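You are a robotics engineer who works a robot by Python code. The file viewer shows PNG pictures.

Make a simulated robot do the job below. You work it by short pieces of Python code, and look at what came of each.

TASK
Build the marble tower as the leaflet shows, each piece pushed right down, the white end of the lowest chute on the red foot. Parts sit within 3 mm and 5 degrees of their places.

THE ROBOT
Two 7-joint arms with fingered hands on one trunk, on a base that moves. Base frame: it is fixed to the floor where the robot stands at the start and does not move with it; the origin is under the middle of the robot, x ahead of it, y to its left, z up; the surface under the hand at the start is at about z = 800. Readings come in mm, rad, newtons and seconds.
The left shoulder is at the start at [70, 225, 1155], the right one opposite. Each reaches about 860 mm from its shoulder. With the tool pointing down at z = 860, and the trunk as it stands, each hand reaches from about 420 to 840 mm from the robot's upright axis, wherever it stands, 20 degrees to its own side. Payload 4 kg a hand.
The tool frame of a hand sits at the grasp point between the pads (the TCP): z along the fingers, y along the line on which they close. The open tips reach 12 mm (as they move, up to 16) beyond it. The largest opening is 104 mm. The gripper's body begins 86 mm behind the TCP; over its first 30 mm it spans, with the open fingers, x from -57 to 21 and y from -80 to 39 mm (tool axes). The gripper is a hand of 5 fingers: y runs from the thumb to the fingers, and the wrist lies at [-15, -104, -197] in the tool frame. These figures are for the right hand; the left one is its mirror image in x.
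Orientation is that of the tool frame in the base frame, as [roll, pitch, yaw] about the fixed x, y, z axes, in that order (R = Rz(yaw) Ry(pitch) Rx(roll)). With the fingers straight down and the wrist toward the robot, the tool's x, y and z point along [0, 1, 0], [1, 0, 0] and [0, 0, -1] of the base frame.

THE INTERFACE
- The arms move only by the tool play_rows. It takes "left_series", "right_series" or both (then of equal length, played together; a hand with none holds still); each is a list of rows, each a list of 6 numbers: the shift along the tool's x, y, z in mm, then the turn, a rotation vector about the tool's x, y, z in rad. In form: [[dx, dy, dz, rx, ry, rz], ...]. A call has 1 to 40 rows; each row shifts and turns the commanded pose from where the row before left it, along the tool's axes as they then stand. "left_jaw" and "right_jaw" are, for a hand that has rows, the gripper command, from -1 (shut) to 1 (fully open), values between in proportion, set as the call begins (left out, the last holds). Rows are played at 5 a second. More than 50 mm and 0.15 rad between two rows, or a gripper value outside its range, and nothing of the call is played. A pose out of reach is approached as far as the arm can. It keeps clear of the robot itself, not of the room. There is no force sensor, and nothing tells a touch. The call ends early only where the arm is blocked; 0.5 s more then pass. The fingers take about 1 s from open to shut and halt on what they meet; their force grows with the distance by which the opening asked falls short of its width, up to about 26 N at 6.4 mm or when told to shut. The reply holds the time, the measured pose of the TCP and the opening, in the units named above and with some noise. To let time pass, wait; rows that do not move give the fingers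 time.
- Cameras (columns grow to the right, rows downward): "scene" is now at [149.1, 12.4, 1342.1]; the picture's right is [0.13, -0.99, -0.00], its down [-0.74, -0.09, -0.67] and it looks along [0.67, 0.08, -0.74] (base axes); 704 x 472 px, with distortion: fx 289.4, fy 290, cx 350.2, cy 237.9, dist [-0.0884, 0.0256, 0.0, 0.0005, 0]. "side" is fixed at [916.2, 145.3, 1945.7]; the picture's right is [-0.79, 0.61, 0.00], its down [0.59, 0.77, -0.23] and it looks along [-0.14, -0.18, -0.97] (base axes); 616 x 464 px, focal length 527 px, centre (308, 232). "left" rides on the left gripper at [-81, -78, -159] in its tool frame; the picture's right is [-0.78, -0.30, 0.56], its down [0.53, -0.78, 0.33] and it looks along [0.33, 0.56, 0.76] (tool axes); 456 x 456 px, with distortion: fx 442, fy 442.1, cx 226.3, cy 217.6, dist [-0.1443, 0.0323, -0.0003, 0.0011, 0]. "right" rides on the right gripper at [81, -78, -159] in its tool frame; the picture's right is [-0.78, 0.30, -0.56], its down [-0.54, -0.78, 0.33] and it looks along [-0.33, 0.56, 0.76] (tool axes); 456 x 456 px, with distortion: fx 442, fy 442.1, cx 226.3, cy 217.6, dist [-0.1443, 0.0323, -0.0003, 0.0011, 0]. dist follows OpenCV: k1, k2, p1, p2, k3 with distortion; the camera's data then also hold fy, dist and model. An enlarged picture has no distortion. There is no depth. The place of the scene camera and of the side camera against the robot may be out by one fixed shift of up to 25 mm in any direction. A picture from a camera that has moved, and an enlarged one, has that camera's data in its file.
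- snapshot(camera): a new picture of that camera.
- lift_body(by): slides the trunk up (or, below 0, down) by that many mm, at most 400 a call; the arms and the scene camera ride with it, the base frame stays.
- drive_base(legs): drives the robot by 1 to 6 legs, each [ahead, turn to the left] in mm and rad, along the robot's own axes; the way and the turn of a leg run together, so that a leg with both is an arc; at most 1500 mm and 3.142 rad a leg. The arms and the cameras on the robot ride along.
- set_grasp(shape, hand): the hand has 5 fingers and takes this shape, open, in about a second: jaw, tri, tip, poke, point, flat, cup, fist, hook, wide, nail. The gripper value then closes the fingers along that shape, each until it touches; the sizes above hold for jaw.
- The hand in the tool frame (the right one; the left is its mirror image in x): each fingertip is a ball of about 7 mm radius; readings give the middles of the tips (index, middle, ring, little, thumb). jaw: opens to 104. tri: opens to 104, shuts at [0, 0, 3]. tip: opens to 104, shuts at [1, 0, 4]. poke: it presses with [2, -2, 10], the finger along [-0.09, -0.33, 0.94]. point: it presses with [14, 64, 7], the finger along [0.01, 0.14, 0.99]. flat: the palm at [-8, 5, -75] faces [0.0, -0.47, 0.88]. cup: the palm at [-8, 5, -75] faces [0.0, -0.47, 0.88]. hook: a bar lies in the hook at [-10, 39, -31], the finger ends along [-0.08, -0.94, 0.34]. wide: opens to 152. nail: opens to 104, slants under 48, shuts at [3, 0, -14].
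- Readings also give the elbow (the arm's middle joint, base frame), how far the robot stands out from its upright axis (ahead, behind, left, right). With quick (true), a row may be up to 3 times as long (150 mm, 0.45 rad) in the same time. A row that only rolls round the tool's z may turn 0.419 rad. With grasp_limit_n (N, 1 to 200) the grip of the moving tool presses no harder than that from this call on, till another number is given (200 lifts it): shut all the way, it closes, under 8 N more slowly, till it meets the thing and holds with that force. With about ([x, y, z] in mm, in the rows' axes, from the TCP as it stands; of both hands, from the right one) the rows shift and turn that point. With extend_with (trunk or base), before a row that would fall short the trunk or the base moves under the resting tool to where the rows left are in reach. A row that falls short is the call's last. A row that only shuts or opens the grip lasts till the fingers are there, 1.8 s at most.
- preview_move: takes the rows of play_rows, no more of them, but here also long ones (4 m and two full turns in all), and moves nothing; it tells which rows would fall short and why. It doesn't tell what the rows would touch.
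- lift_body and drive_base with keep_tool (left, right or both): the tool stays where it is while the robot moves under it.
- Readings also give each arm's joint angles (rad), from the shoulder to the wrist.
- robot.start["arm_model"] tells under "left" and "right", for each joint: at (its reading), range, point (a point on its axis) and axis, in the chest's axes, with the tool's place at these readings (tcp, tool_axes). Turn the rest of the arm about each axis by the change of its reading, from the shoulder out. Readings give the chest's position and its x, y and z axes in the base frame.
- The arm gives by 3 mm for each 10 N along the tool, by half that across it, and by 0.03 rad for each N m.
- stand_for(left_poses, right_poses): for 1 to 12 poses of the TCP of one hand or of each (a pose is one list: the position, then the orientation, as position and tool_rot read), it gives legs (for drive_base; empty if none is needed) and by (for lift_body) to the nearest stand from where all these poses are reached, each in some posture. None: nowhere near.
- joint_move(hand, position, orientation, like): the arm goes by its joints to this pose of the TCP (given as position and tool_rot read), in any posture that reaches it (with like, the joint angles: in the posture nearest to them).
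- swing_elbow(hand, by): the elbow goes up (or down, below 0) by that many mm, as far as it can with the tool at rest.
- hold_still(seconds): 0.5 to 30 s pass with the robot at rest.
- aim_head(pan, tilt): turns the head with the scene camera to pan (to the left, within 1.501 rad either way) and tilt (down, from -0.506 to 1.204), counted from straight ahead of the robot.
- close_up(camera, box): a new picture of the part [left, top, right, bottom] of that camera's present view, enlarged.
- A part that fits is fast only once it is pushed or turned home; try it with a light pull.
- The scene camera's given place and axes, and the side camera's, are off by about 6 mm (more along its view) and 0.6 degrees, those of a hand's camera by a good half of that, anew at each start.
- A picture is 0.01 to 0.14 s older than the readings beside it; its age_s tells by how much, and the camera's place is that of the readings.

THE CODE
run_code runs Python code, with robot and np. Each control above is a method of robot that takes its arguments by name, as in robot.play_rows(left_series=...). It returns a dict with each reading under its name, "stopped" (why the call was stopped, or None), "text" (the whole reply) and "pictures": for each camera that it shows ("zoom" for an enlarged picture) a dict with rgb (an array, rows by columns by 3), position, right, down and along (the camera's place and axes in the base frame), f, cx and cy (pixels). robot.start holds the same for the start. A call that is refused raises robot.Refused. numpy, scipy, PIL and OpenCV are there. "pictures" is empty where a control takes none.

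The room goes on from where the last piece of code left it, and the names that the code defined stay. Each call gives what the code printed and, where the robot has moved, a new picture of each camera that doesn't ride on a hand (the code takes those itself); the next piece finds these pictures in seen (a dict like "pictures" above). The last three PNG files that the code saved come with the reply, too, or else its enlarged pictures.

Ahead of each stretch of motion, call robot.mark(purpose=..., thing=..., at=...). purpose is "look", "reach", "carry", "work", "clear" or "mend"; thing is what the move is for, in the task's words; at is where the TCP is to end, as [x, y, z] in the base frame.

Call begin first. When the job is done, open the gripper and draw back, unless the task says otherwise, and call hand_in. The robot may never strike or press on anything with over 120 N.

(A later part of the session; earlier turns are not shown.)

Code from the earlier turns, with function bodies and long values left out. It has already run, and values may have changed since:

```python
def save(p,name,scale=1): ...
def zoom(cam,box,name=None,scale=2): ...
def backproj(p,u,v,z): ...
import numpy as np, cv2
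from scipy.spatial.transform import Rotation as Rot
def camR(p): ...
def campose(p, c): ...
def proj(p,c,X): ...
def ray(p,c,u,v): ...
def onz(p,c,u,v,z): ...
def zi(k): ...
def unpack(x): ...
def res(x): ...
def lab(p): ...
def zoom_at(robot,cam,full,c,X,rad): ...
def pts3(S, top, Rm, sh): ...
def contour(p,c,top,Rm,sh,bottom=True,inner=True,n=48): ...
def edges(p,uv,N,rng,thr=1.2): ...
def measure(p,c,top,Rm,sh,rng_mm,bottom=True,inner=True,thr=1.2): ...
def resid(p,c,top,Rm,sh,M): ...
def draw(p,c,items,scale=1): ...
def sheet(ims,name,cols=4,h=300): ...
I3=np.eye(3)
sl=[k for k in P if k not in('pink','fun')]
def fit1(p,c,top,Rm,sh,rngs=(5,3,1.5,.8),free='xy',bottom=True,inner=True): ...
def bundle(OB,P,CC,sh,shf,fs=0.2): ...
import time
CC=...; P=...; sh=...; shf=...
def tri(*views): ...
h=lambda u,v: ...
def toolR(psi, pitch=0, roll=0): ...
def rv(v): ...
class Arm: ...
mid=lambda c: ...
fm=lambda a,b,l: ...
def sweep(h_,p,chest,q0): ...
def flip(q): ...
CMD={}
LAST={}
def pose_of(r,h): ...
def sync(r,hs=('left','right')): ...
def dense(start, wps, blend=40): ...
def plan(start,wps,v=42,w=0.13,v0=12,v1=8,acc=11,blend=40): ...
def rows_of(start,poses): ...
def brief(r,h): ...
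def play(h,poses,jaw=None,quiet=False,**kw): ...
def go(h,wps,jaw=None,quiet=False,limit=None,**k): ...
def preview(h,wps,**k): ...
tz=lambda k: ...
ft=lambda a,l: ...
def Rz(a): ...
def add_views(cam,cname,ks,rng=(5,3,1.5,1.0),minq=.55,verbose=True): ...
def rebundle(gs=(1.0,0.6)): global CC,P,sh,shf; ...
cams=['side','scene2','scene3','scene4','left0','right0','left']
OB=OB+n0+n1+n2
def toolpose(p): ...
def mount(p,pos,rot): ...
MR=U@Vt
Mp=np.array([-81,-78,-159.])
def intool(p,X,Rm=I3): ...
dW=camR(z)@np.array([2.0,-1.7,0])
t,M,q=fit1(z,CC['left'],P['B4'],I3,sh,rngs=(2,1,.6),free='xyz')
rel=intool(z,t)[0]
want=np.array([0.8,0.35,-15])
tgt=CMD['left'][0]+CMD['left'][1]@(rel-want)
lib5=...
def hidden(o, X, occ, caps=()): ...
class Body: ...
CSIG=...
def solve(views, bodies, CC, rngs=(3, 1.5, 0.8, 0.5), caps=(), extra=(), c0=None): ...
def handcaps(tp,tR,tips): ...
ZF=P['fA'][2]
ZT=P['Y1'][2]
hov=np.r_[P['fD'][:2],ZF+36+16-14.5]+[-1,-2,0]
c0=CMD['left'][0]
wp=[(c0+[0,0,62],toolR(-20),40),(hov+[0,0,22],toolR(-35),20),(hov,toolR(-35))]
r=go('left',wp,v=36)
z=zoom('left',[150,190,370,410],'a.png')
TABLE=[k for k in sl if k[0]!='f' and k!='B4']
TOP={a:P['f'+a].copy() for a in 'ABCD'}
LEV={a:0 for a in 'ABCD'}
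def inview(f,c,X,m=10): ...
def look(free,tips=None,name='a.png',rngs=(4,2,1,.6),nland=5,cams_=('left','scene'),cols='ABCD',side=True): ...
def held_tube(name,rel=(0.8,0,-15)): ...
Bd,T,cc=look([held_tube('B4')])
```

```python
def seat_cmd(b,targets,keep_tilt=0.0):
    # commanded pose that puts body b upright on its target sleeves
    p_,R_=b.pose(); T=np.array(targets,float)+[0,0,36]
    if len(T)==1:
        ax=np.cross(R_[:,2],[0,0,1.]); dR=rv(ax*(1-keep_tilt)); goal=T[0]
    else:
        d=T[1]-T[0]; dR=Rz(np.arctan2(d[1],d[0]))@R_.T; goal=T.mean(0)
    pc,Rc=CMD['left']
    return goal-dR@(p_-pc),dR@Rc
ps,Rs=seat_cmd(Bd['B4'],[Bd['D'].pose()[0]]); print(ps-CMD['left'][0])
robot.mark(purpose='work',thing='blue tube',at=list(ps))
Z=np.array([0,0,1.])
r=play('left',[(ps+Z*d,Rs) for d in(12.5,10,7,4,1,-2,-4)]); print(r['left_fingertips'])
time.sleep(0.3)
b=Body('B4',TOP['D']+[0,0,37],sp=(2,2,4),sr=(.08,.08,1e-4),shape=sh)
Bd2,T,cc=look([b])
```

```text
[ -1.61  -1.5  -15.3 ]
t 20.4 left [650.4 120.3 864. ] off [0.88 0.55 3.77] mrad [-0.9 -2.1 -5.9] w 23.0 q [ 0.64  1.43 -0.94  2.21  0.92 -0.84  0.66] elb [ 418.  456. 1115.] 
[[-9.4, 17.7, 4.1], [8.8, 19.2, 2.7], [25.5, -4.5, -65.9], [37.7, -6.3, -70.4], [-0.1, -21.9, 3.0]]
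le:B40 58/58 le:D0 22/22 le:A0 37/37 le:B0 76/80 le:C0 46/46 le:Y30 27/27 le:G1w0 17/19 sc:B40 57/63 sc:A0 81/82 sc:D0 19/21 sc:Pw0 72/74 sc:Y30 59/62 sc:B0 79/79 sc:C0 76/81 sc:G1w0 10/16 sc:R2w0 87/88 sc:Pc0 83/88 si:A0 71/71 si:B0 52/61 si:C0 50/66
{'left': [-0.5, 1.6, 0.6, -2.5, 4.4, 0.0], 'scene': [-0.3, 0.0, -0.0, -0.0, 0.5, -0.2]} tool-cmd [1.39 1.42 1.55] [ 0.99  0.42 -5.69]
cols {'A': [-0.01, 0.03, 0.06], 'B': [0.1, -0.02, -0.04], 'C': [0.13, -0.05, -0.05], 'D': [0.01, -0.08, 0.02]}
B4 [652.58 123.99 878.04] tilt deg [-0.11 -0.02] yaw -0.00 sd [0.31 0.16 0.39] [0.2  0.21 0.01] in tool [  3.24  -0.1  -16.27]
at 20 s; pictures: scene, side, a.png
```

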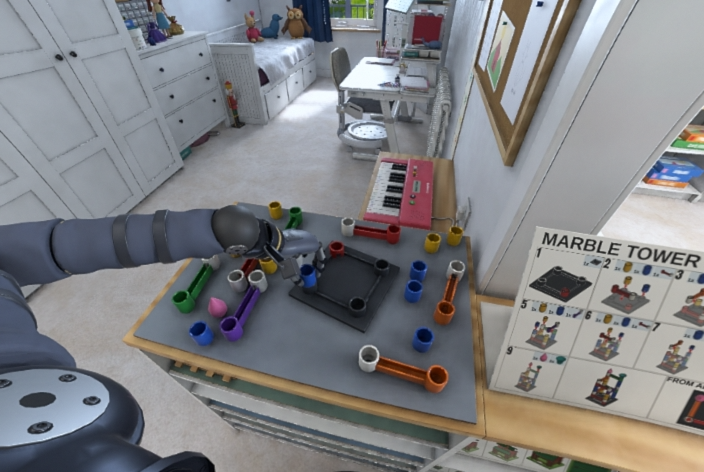

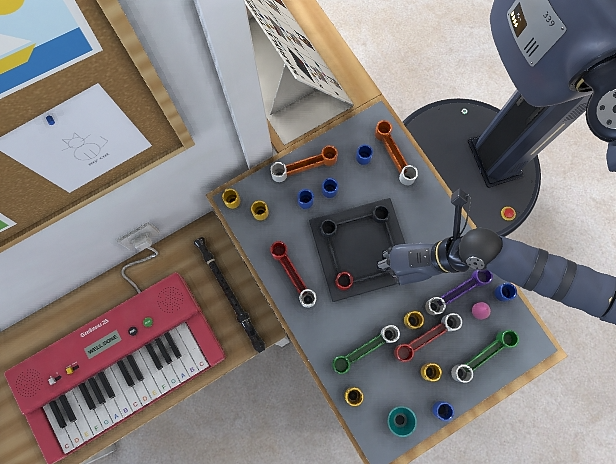

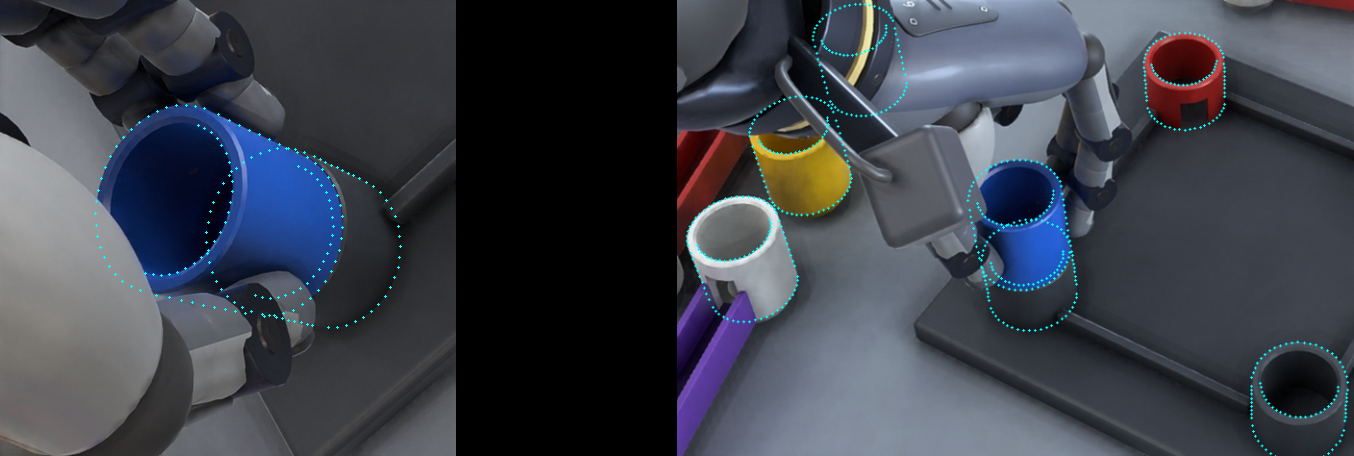

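```python
r=play('left',[(ps+Z*d,Rs) for d in(-1,2.0)])
time.sleep(0.3)
b=Body('B4',TOP['D']+[0,0,37],sp=(2,2,4),sr=(.08,.08,1e-4),shape=sh)
Bd2,T,cc=look([b]); print(T[0])
z=zoom('left',[190,220,330,360],'b.png')
```

```text
t 21.1 left [651.  119.9 865.9] off [ 1.48  0.15 -0.33] mrad [-1.2  4.3 -4.9] w 22.9 q [ 0.64  1.44 -0.93  2.21  0.93 -0.84  0.66] elb [ 418.  458. 1117.] 
le:B40 59/60 le:D0 21/23 le:A0 38/38 le:B0 79/82 le:C0 43/43 le:Y30 25/25 le:G1w0 18/20 sc:B40 57/62 sc:A0 80/81 sc:D0 21/23 sc:Pw0 73/74 sc:Y30 50/56 sc:B0 81/82 sc:C0 79/81 sc:G1w0 6/15 sc:R2w0 87/89 sc:Pc0 85/88 si:A0 71/71 si:B0 53/61 si:C0 48/66
{'left': [-0.1, 0.9, 0.5, -1.8, 4.7, -0.9], 'scene': [-0.2, -0.0, 0.2, -0.2, 0.2, 0.0]} tool-cmd [ 1.15  2.43 -2.69] [ 1.18  2.93 -6.16]
cols {'A': [-0.06, 0.09, 0.09], 'B': [0.03, 0.04, -0.05], 'C': [0.08, -0.03, -0.07], 'D': [-0.06, -0.0, 0.01]}
B4 [652.53 125.23 879.4 ] tilt deg [0.57 0.87] yaw -0.00 sd [0.31 0.16 0.38] [0.2  0.21 0.01] in tool [  3.52  -0.13 -15.87]
[650.67 122.17 863.54]
at 21 s; pictures: scene, side, a.png, b.png
```

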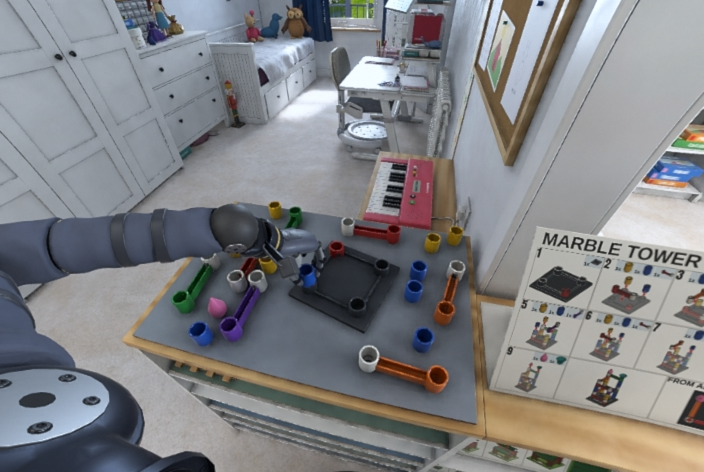

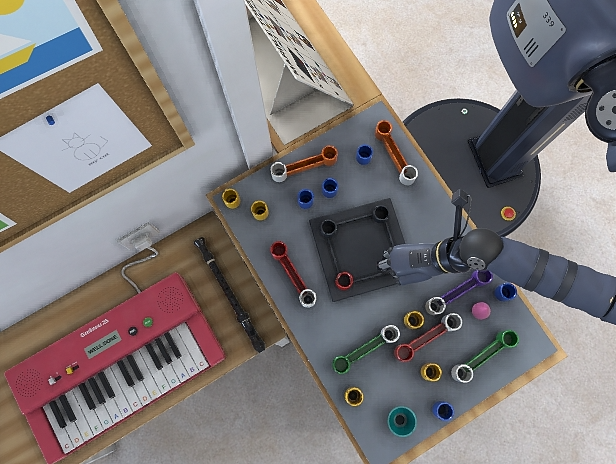

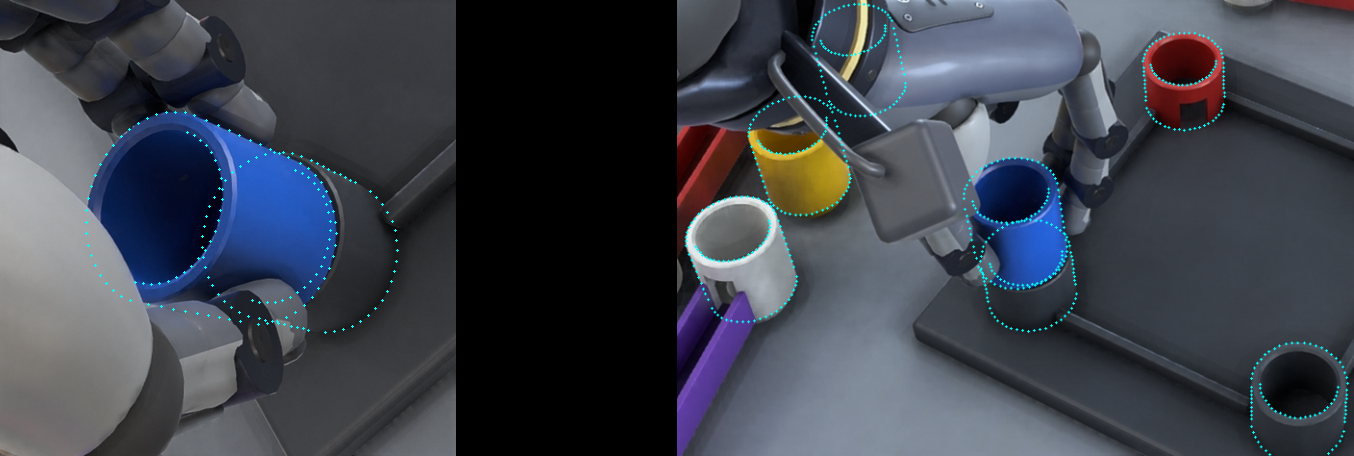

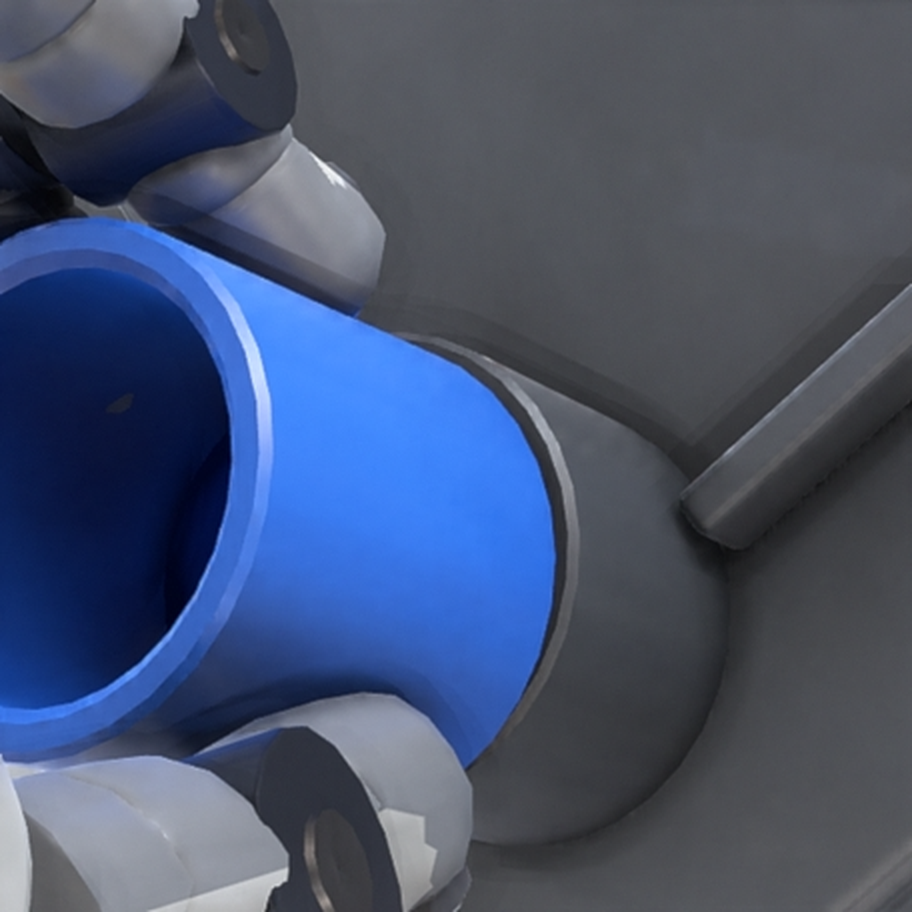

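```python
ps=ps+[-0.5,-0.7,0]
r=play('left',[(ps+Z*d,Rs) for d in(7,11,11,7,3,-1,-5,-8,-8)]); print(r['left_fingertips'])
time.sleep(0.3)
b=Body('B4',TOP['D']+[0,0,37],sp=(2,2,4),sr=(.08,.08,1e-4),shape=sh)
Bd2,T,cc=look([b]); print(T[0])
z=zoom('left',[190,220,330,360],'b.png')
```

```text
t 23.1 left [649.9 119.9 863.7] off [0.88 0.85 7.47] mrad [-0.4 -4.9 -6.9] w 23.7 q [ 0.63  1.43 -0.93  2.21  0.91 -0.84  0.67] elb [ 418.  456. 1117.] 
[[-9.2, 16.1, 3.9], [8.8, 19.2, 2.7], [25.5, -4.5, -65.9], [37.7, -6.3, -70.4], [-0.1, -21.9, 3.0]]
le:B40 58/58 le:D0 19/19 le:A0 38/38 le:B0 76/79 le:C0 46/48 le:Y30 20/20 le:G1w0 15/15 sc:B40 55/59 sc:A0 80/82 sc:D0 19/20 sc:Pw0 73/74 sc:Y30 49/58 sc:B0 79/79 sc:C0 76/80 sc:G1w0 5/14 sc:R2w0 85/88 sc:Pc0 83/88 si:A0 70/71 si:B0 55/62 si:C0 53/66 si:D0 5/8
{'left': [-0.1, -0.2, 2.0, -1.1, 4.0, 0.2], 'scene': [-0.5, -0.1, 0.0, -0.1, 0.6, -0.3]} tool-cmd [1.31 1.78 4.91] [-1.25 -4.91 -5.56]
cols {'A': [0.0, 0.0, 0.05], 'B': [0.11, -0.04, -0.02], 'C': [0.17, -0.08, -0.08], 'D': [0.04, -0.07, 0.0]}
B4 [652.01 123.93 877.95] tilt deg [-0.11 -0.08] yaw -0.00 sd [0.31 0.16 0.38] [0.2  0.2  0.01] in tool [  3.49  -0.15 -16.82]
[650.33 120.82 861.14]
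at 23 s; pictures: scene, side, a.png, b.png
```

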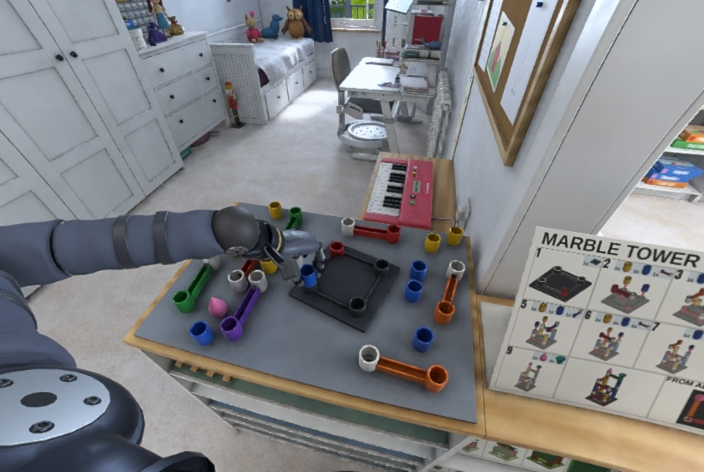

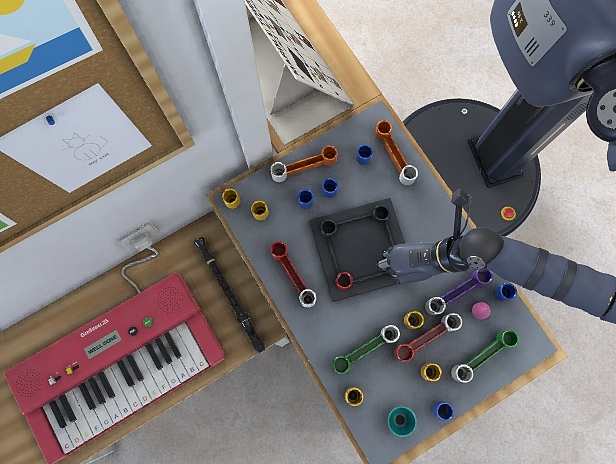

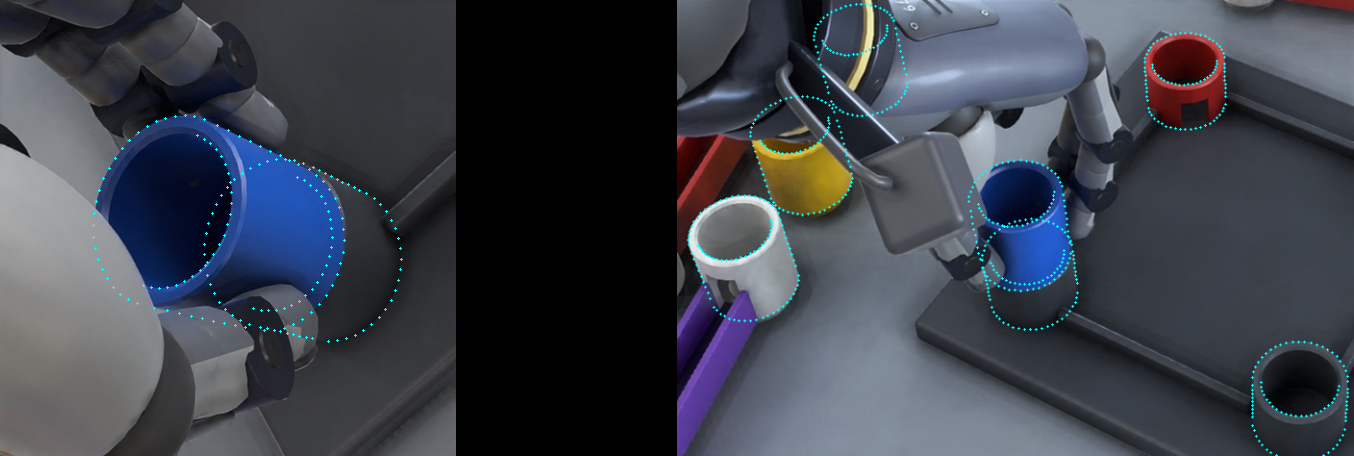

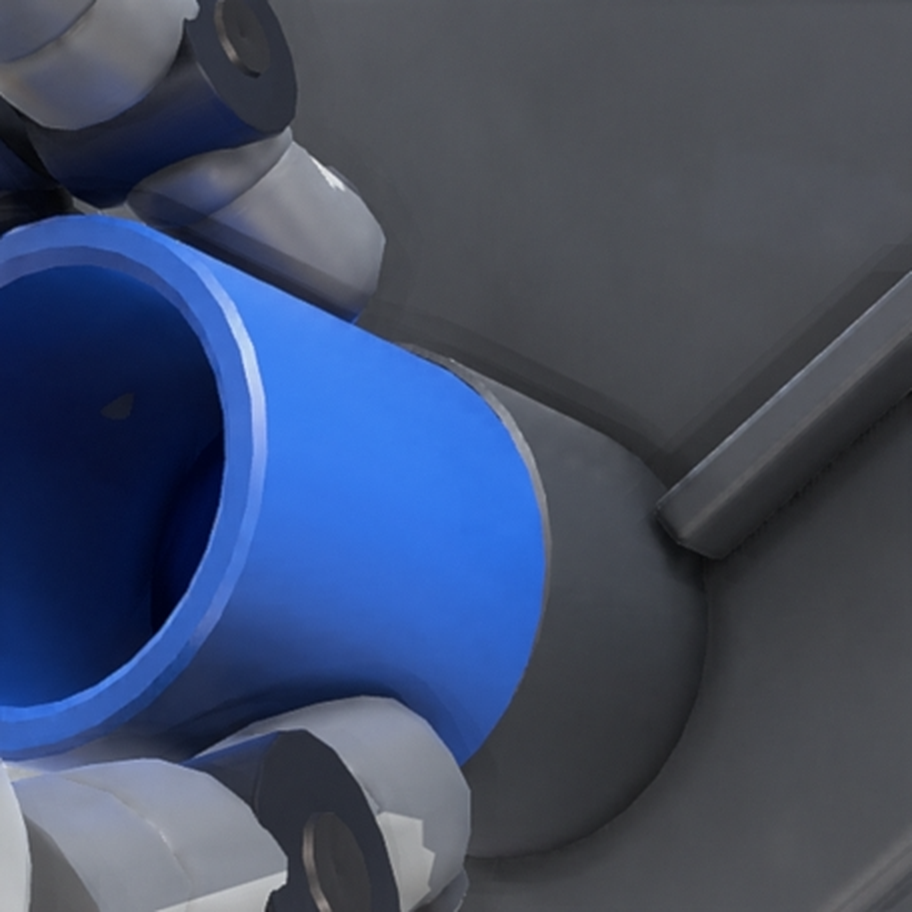

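```python
r=play('left',[(ps+Z*d,Rs) for d in(-3,1.0)])
time.sleep(0.3)
b=Body('B4',TOP['D']+[0,0,37],sp=(2,2,4),sr=(.08,.08,1e-4),shape=sh)
Bd2,T,cc=look([b]); print(T[0])
z=zoom('left',[190,220,330,360],'b.png')
```

```text
t 23.8 left [650.6 119.9 864.8] off [ 1.58  0.85 -0.43] mrad [ 2.8  1.4 -4.9] w 23.2 q [ 0.64  1.44 -0.93  2.21  0.92 -0.84  0.66] elb [ 417.  460. 1117.] 
le:B40 61/61 le:D0 22/22 le:A0 38/38 le:B0 79/82 le:C0 43/43 le:Y30 24/24 le:G1w0 16/17 sc:B40 59/63 sc:A0 78/80 sc:D0 16/21 sc:Pw0 74/75 sc:Y30 53/66 sc:B0 76/77 sc:C0 80/82 sc:G1w0 6/17 sc:R2w0 87/88 sc:Pc0 83/88 si:A0 70/71 si:B0 54/63 si:C0 49/64
{'left': [0.5, 0.5, 1.0, -1.0, 1.7, 0.8], 'scene': [-0.3, -0.2, -0.0, -0.5, 0.5, -0.3]} tool-cmd [ 1.39  2.4  -3.11] [ 1.71  1.66 -5.51]
cols {'A': [-0.02, 0.06, 0.09], 'B': [0.12, 0.02, -0.05], 'C': [0.18, -0.05, -0.02], 'D': [0.0, -0.11, 0.03]}
B4 [652.48 124.31 878.04] tilt deg [ 0.45 -0.04] yaw 0.00 sd [0.3  0.16 0.38] [0.2  0.2  0.01] in tool [  3.5    0.18 -15.92]
[650.41 121.45 862.13]
at 24 s; pictures: scene, side, a.png, b.png
```

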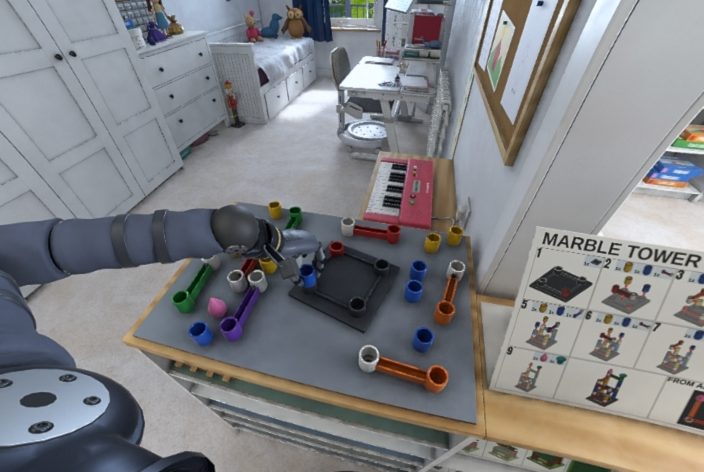

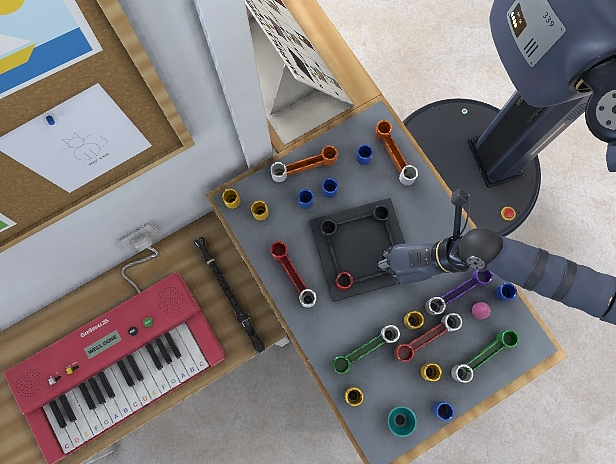

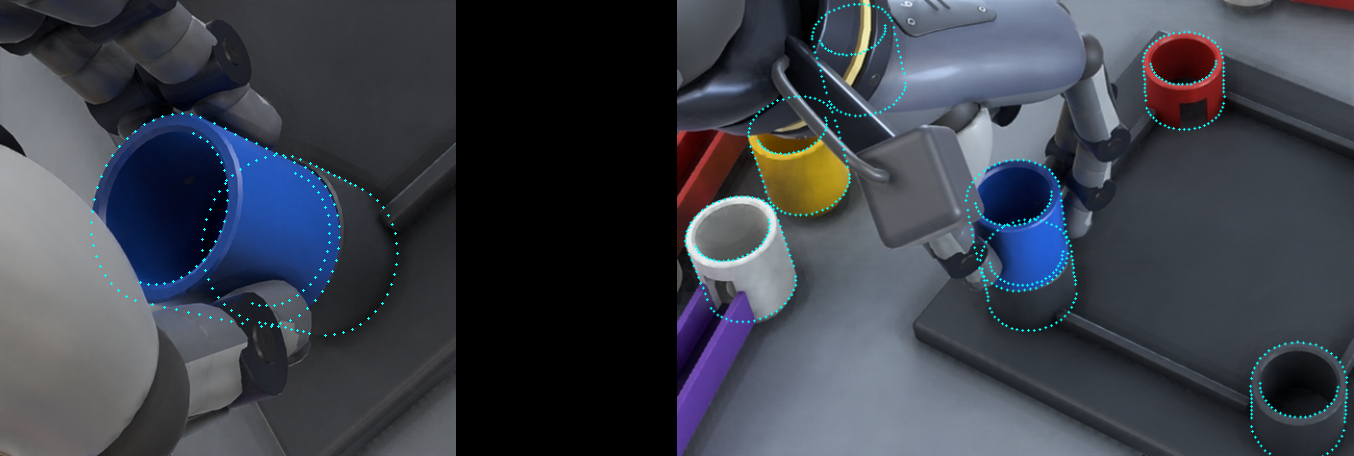

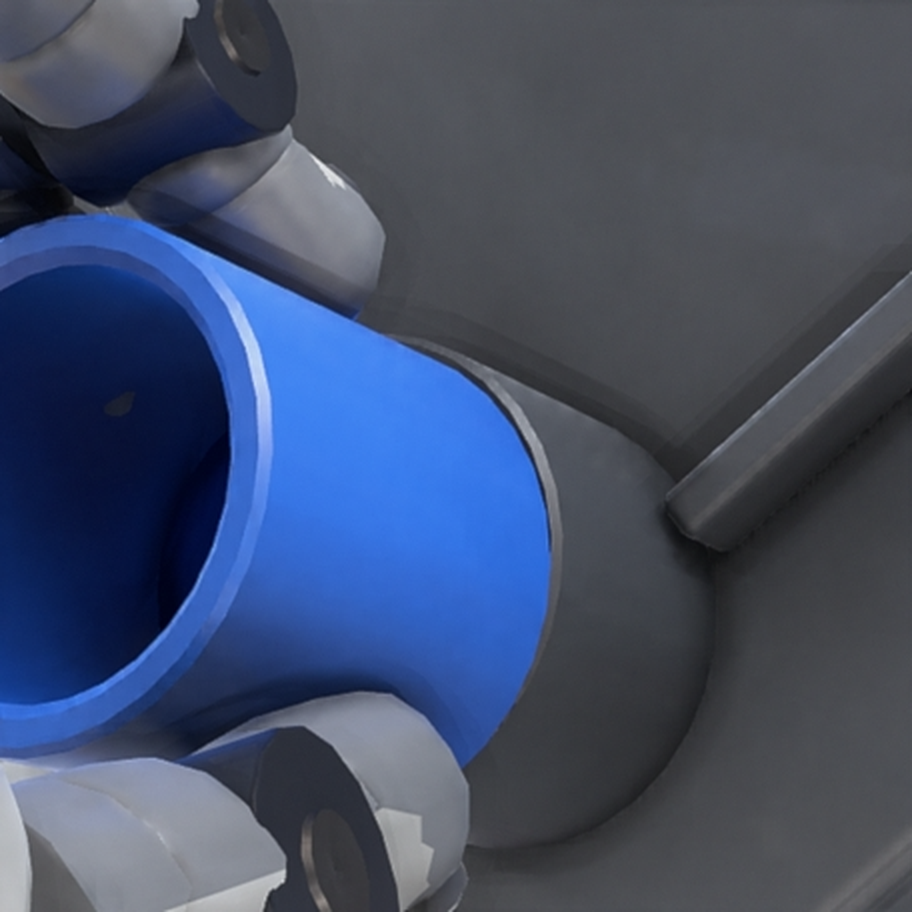

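```python
r=play('left',[(ps+Z*d,Rs) for d in(2.3,)])
time.sleep(0.3)
b=Body('B4',TOP['D']+[0,0,37],sp=(2,2,4),sr=(.08,.08,1e-4),shape=sh)
Bd2,T,cc=look([b],name=None); print(T[0])
z=zoom('left',[190,220,330,360],'b.png')
```

```text
t 24.4 left [650.9 119.6 864.3] off [ 1.88  0.55 -2.23] mrad [ 1.8  3.4 -4.9] w 23.2 q [ 0.64  1.44 -0.93  2.21  0.92 -0.85  0.66] elb [ 418.  456. 1116.] 
le:B40 61/62 le:D0 20/21 le:A0 37/37 le:B0 77/80 le:C0 46/46 le:Y30 23/23 le:G1w0 18/20 sc:B40 58/63 sc:A0 80/82 sc:D0 18/20 sc:Pw0 73/74 sc:Y30 55/66 sc:B0 80/80 sc:C0 79/81 sc:G1w0 6/13 sc:R2w0 86/89 sc:Pc0 84/88 si:A0 70/71 si:B0 53/61 si:C0 49/66
{'left': [0.3, 0.6, 1.6, -1.0, 5.0, -1.1], 'scene': [0.1, 0.0, 0.0, -0.1, 0.0, 0.0]} tool-cmd [ 1.34  2.01 -3.15] [ 0.78  2.62 -6.47]
cols {'A': [-0.02, 0.05, 0.09], 'B': [0.08, -0.02, -0.0], 'C': [0.16, -0.05, -0.1], 'D': [0.01, 0.0, 0.01]}
B4 [652.29 123.91 879.56] tilt deg [ 0.52 -0.02] yaw 0.00 sd [0.31 0.16 0.38] [0.21 0.2  0.01] in tool [  3.39   0.07 -16.19]
[650.36 121.06 863.38]
at 24 s; pictures: scene, side, b.png
```

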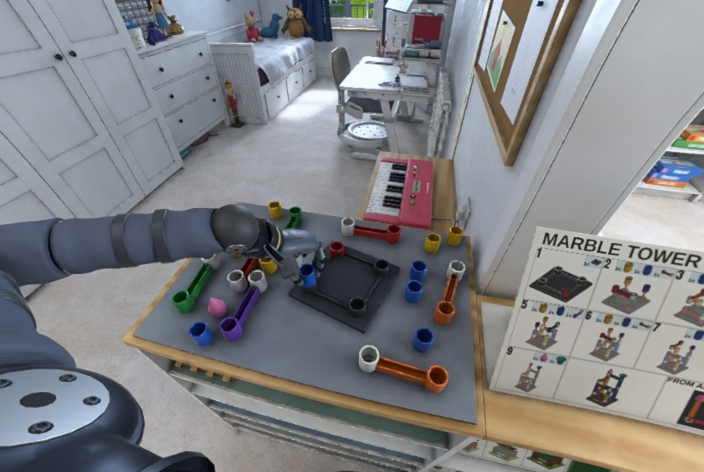

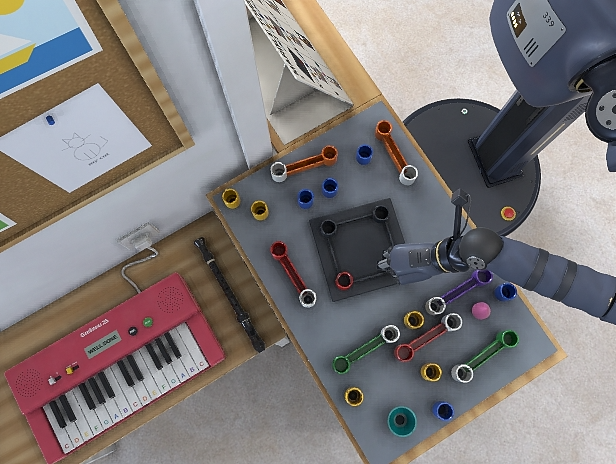

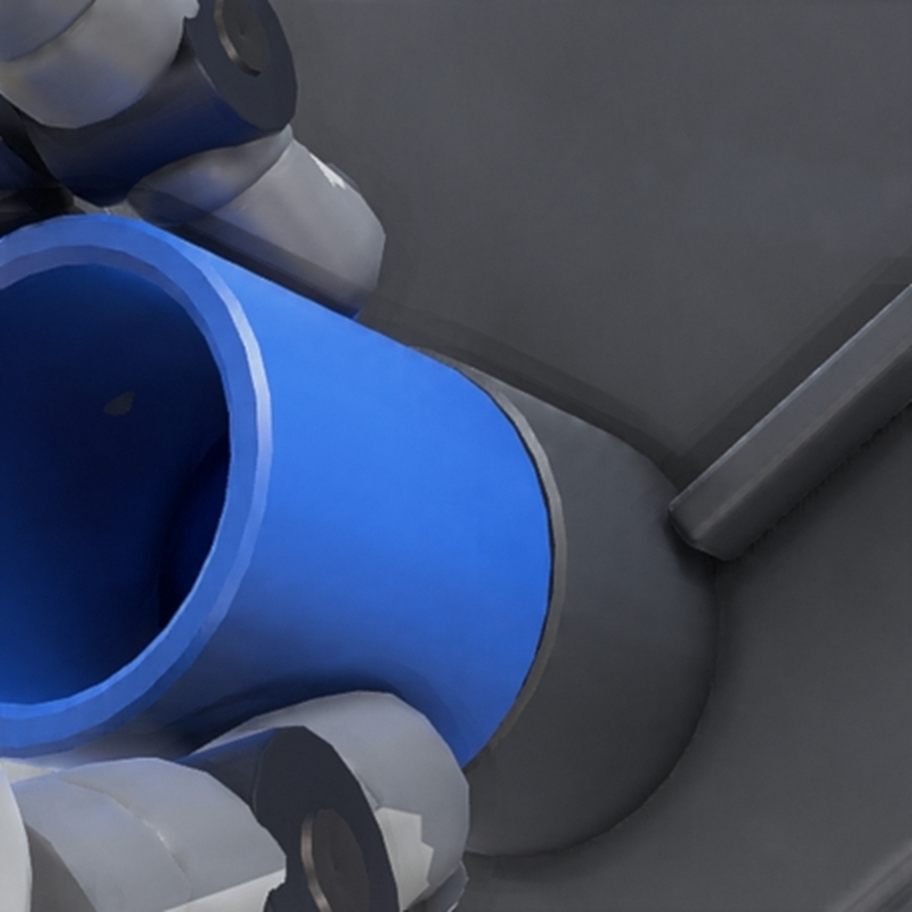

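```python
r=play('left',[(ps+Z*d,Rs) for d in(7,11.5)])
time.sleep(0.3)
b=Body('B4',TOP['D']+[0,0,46],sp=(2,2,4),sr=(.08,.08,1e-4),shape=sh)
Bd2,T,cc=look([b],name=None); print(T[0],b.pose()[0]-CMD['left'][0])
z=zoom('left',[190,220,330,360],'b.png')
zoom('scene',[255,240,372,318],'c.png')
```

```text
t 25.1 left [650.2 120.  875.3] off [ 1.18  0.95 -0.43] mrad [ 0.1  1.  -5.9] w 23.2 q [ 0.65  1.44 -0.92  2.22  0.95 -0.87  0.65] elb [ 419.  460. 1119.] 
le:B40 61/61 le:D0 16/28 le:A0 38/38 le:B0 76/80 le:Y30 25/25 le:G1w0 30/32 sc:B40 52/60 sc:A0 81/87 sc:D0 5/23 sc:Pw0 73/74 sc:Y30 66/77 sc:G1w0 8/24 sc:B0 77/80 sc:C0 78/81 sc:R2w0 87/89 sc:Pc0 83/88 si:A0 70/71 si:B0 53/65 si:C0 53/65 si:D0 4/6
{'left': [0.5, 0.8, 2.0, -2.1, 2.9, 1.0], 'scene': [-0.2, -0.1, -0.0, -0.2, 0.3, -0.3]} tool-cmd [ 1.52  2.13 -3.45] [ 1.7   1.42 -5.55]
cols {'A': [0.01, -0.0, 0.09], 'B': [0.09, -0.0, 0.04], 'C': [0.17, -0.06, -0.07], 'D': [1.33, -0.1, 0.11]}
B4 [652.42 124.   888.51] tilt deg [ 0.56 -0.06] yaw 0.00 sd [0.32 0.18 0.41] [0.2  0.21 0.01] in tool [  3.36   0.04 -16.24]
[650.55 121.18 872.28] [ 3.4   4.96 12.78]
at 25 s; pictures: scene, side, b.png, c.png
```

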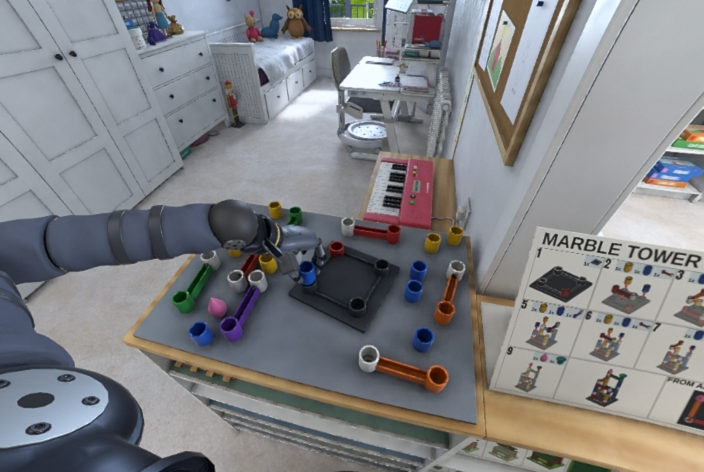

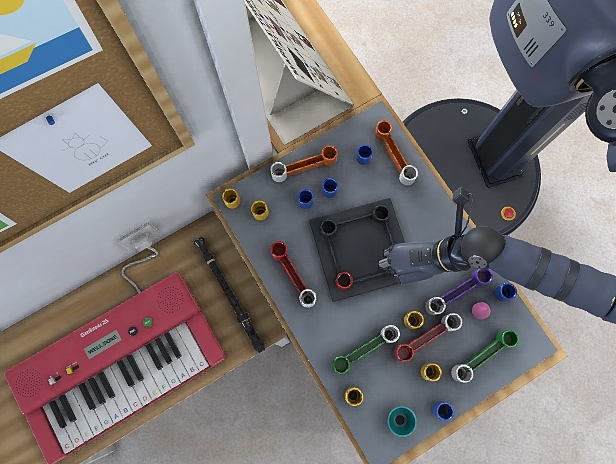

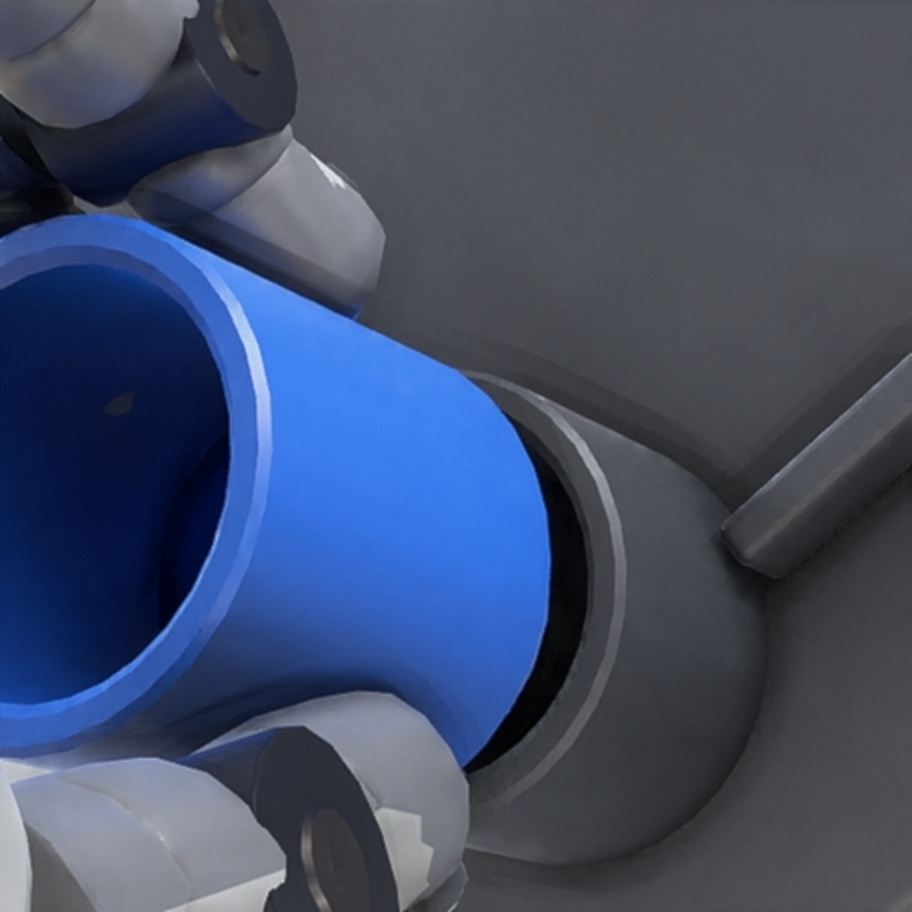

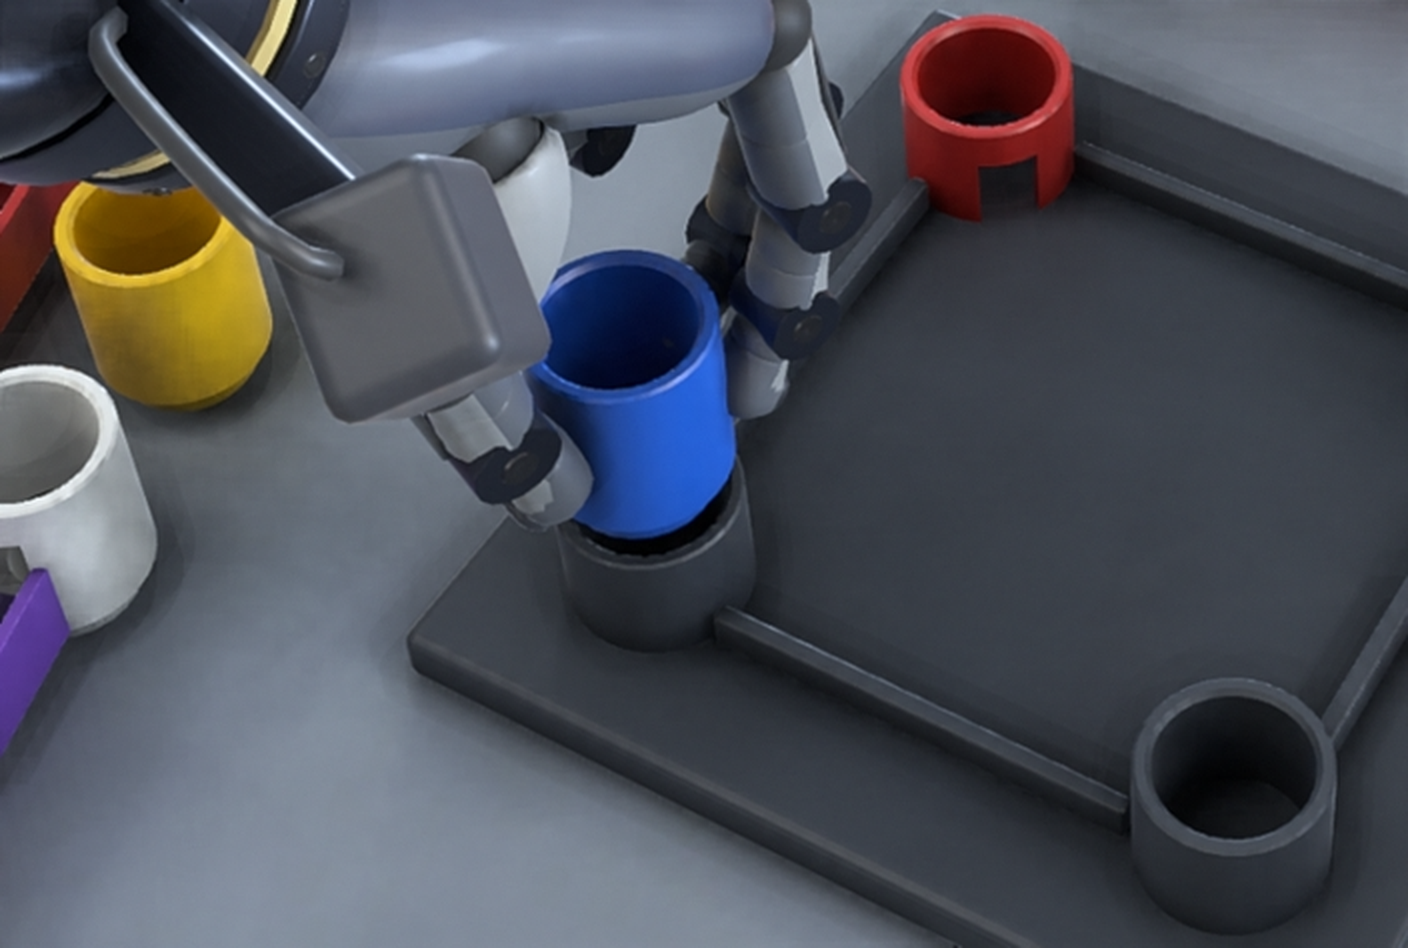

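```python
ps=ps+[0,-0.6,0]
r=play('left',[(ps+Z*d,Rs) for d in(18,18,12,7,3,-1,-5,-9,-13,-13,-13)]); print(r['left_fingertips'])
time.sleep(0.3)
b=Body('B4',TOP['D']+[0,0,37],sp=(2,2,4),sr=(.08,.08,1e-4),shape=sh)
Bd2,T,cc=look([b],name=None); print(T[0],b.pose()[0]-CMD['left'][0])
z=zoom('left',[190,220,330,360],'b.png')
```

```text
t 27.4 left [650.5 120.1 861.1] off [1.48 1.65 9.87] mrad [-3.2 -8.9 -4.9] w 24.0 q [ 0.62  1.43 -0.93  2.2   0.9  -0.83  0.67] elb [ 418.  458. 1117.] 
[[-8.3, 16.0, 3.3], [10.1, 18.7, 2.6], [25.5, -4.5, -65.9], [37.7, -6.3, -70.4], [-1.0, -21.9, 1.9]]
le:B40 59/59 le:D0 19/20 le:A0 38/38 le:B0 77/81 le:C0 44/44 le:Y30 21/21 le:G1w0 15/15 sc:B40 55/58 sc:A0 80/81 sc:D0 18/20 sc:Pw0 73/75 sc:Y30 44/53 sc:B0 78/78 sc:C0 79/81 sc:G1w0 6/14 sc:R2w0 85/88 sc:Pc0 84/88 si:A0 69/71 si:B0 53/67 si:C0 55/67
{'left': [1.0, 0.0, 1.3, -2.4, 4.7, 0.1], 'scene': [-0.4, 0.0, 0.0, -0.0, 0.6, -0.1]} tool-cmd [1.98 1.43 8.62] [-3.68 -7.88 -5.7 ]
cols {'A': [0.04, -0.06, 0.03], 'B': [0.09, -0.09, 0.01], 'C': [0.17, -0.13, -0.06], 'D': [0.02, -0.12, 0.02]}
B4 [652.54 123.36 878.02] tilt deg [-0.21 -0.02] yaw -0.00 sd [0.31 0.16 0.38] [0.2  0.21 0.01] in tool [  3.71  -0.4  -18.18]
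[651.   119.88 859.85] [ 3.52  4.92 26.79]
at 27 s; pictures: scene, side, b.png
```

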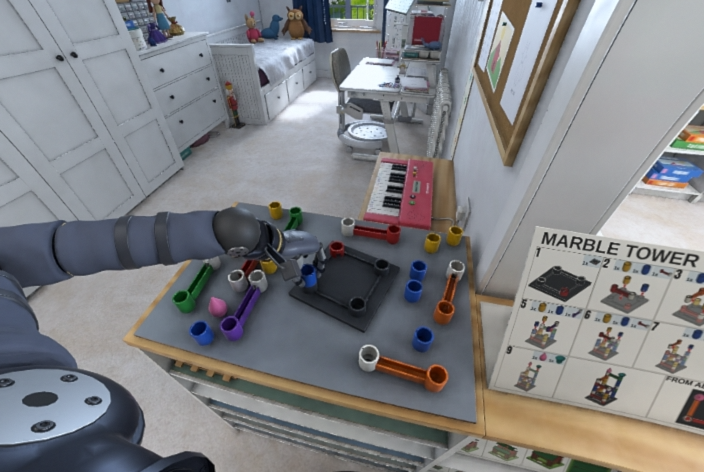

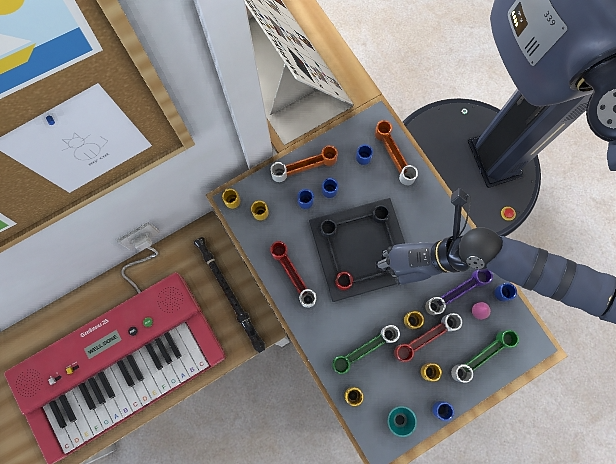

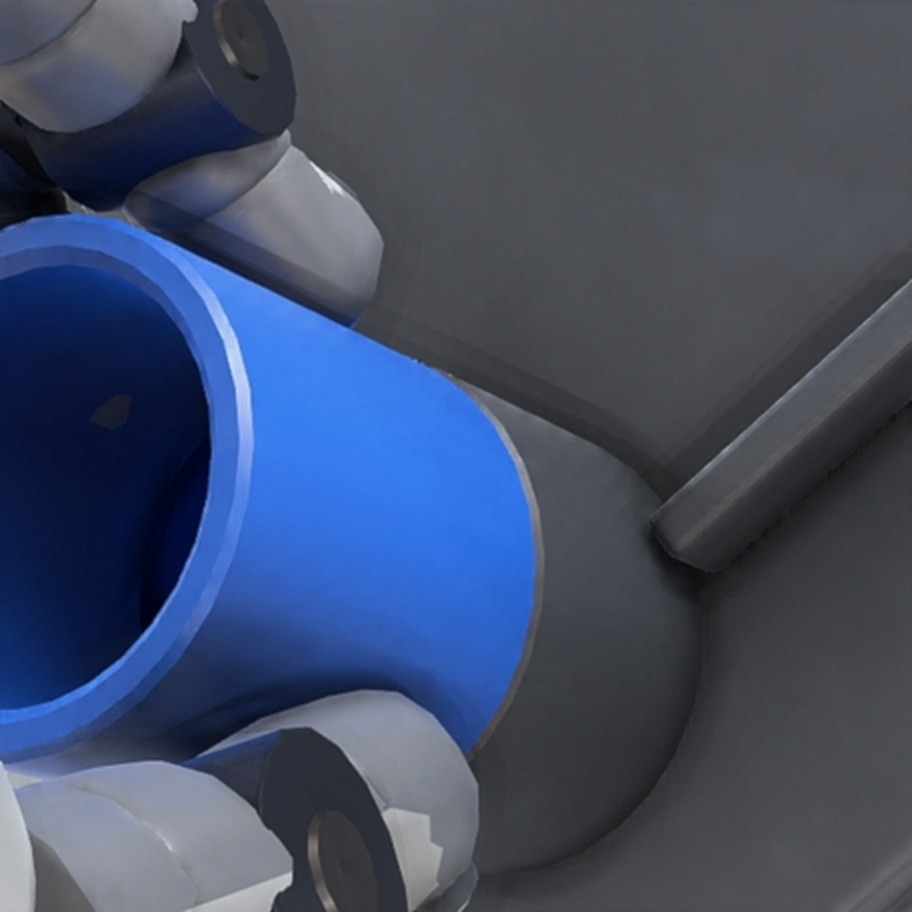

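```python
r=play('left',[(ps+Z*d,Rs) for d in(-7,-2,0.4)])
time.sleep(0.3)
b=Body('B4',TOP['D']+[0,0,37],sp=(2,2,4),sr=(.08,.08,1e-4),shape=sh)
Bd2,T,cc=look([b],name=None); print(T[0],b.pose()[0]-CMD['left'][0])
z=zoom('left',[190,220,330,360],'b.png')
```

```text
t 28.3 left [651.1 118.  863.6] off [ 2.08 -0.45 -1.03] mrad [ 2.   2.  -5.9] w 23.9 q [ 0.63  1.43 -0.92  2.21  0.92 -0.85  0.66] elb [ 418.  457. 1114.] 
le:B40 58/58 le:D0 20/20 le:A0 39/39 le:B0 78/81 le:C0 44/45 le:Y30 19/19 le:G1w0 14/14 sc:B40 57/59 sc:A0 79/79 sc:D0 19/21 sc:Pw0 74/76 sc:Y30 52/62 sc:B0 76/78 sc:C0 78/82 sc:G1w0 5/9 sc:R2w0 87/88 sc:Pc0 84/88 si:A0 70/71 si:B0 52/59 si:C0 51/66
{'left': [0.7, -0.4, 2.1, 0.1, 3.5, 0.9], 'scene': [-0.2, -0.1, -0.0, -0.3, 0.4, -0.1]} tool-cmd [ 1.67  2.25 -3.56] [ 2.11  2.34 -6.32]
cols {'A': [-0.02, 0.03, 0.07], 'B': [0.1, -0.03, -0.01], 'C': [0.15, -0.07, -0.04], 'D': [-0.0, -0.06, 0.03]}
B4 [653.02 124.4  878.25] tilt deg [0.96 0.52] yaw -0.00 sd [0.3  0.16 0.38] [0.2  0.2  0.01] in tool [  4.33  -0.1  -17.19]
[650.69 120.7  861.07] [ 4.    5.95 13.62]
at 28 s; pictures: scene, side, b.png
```

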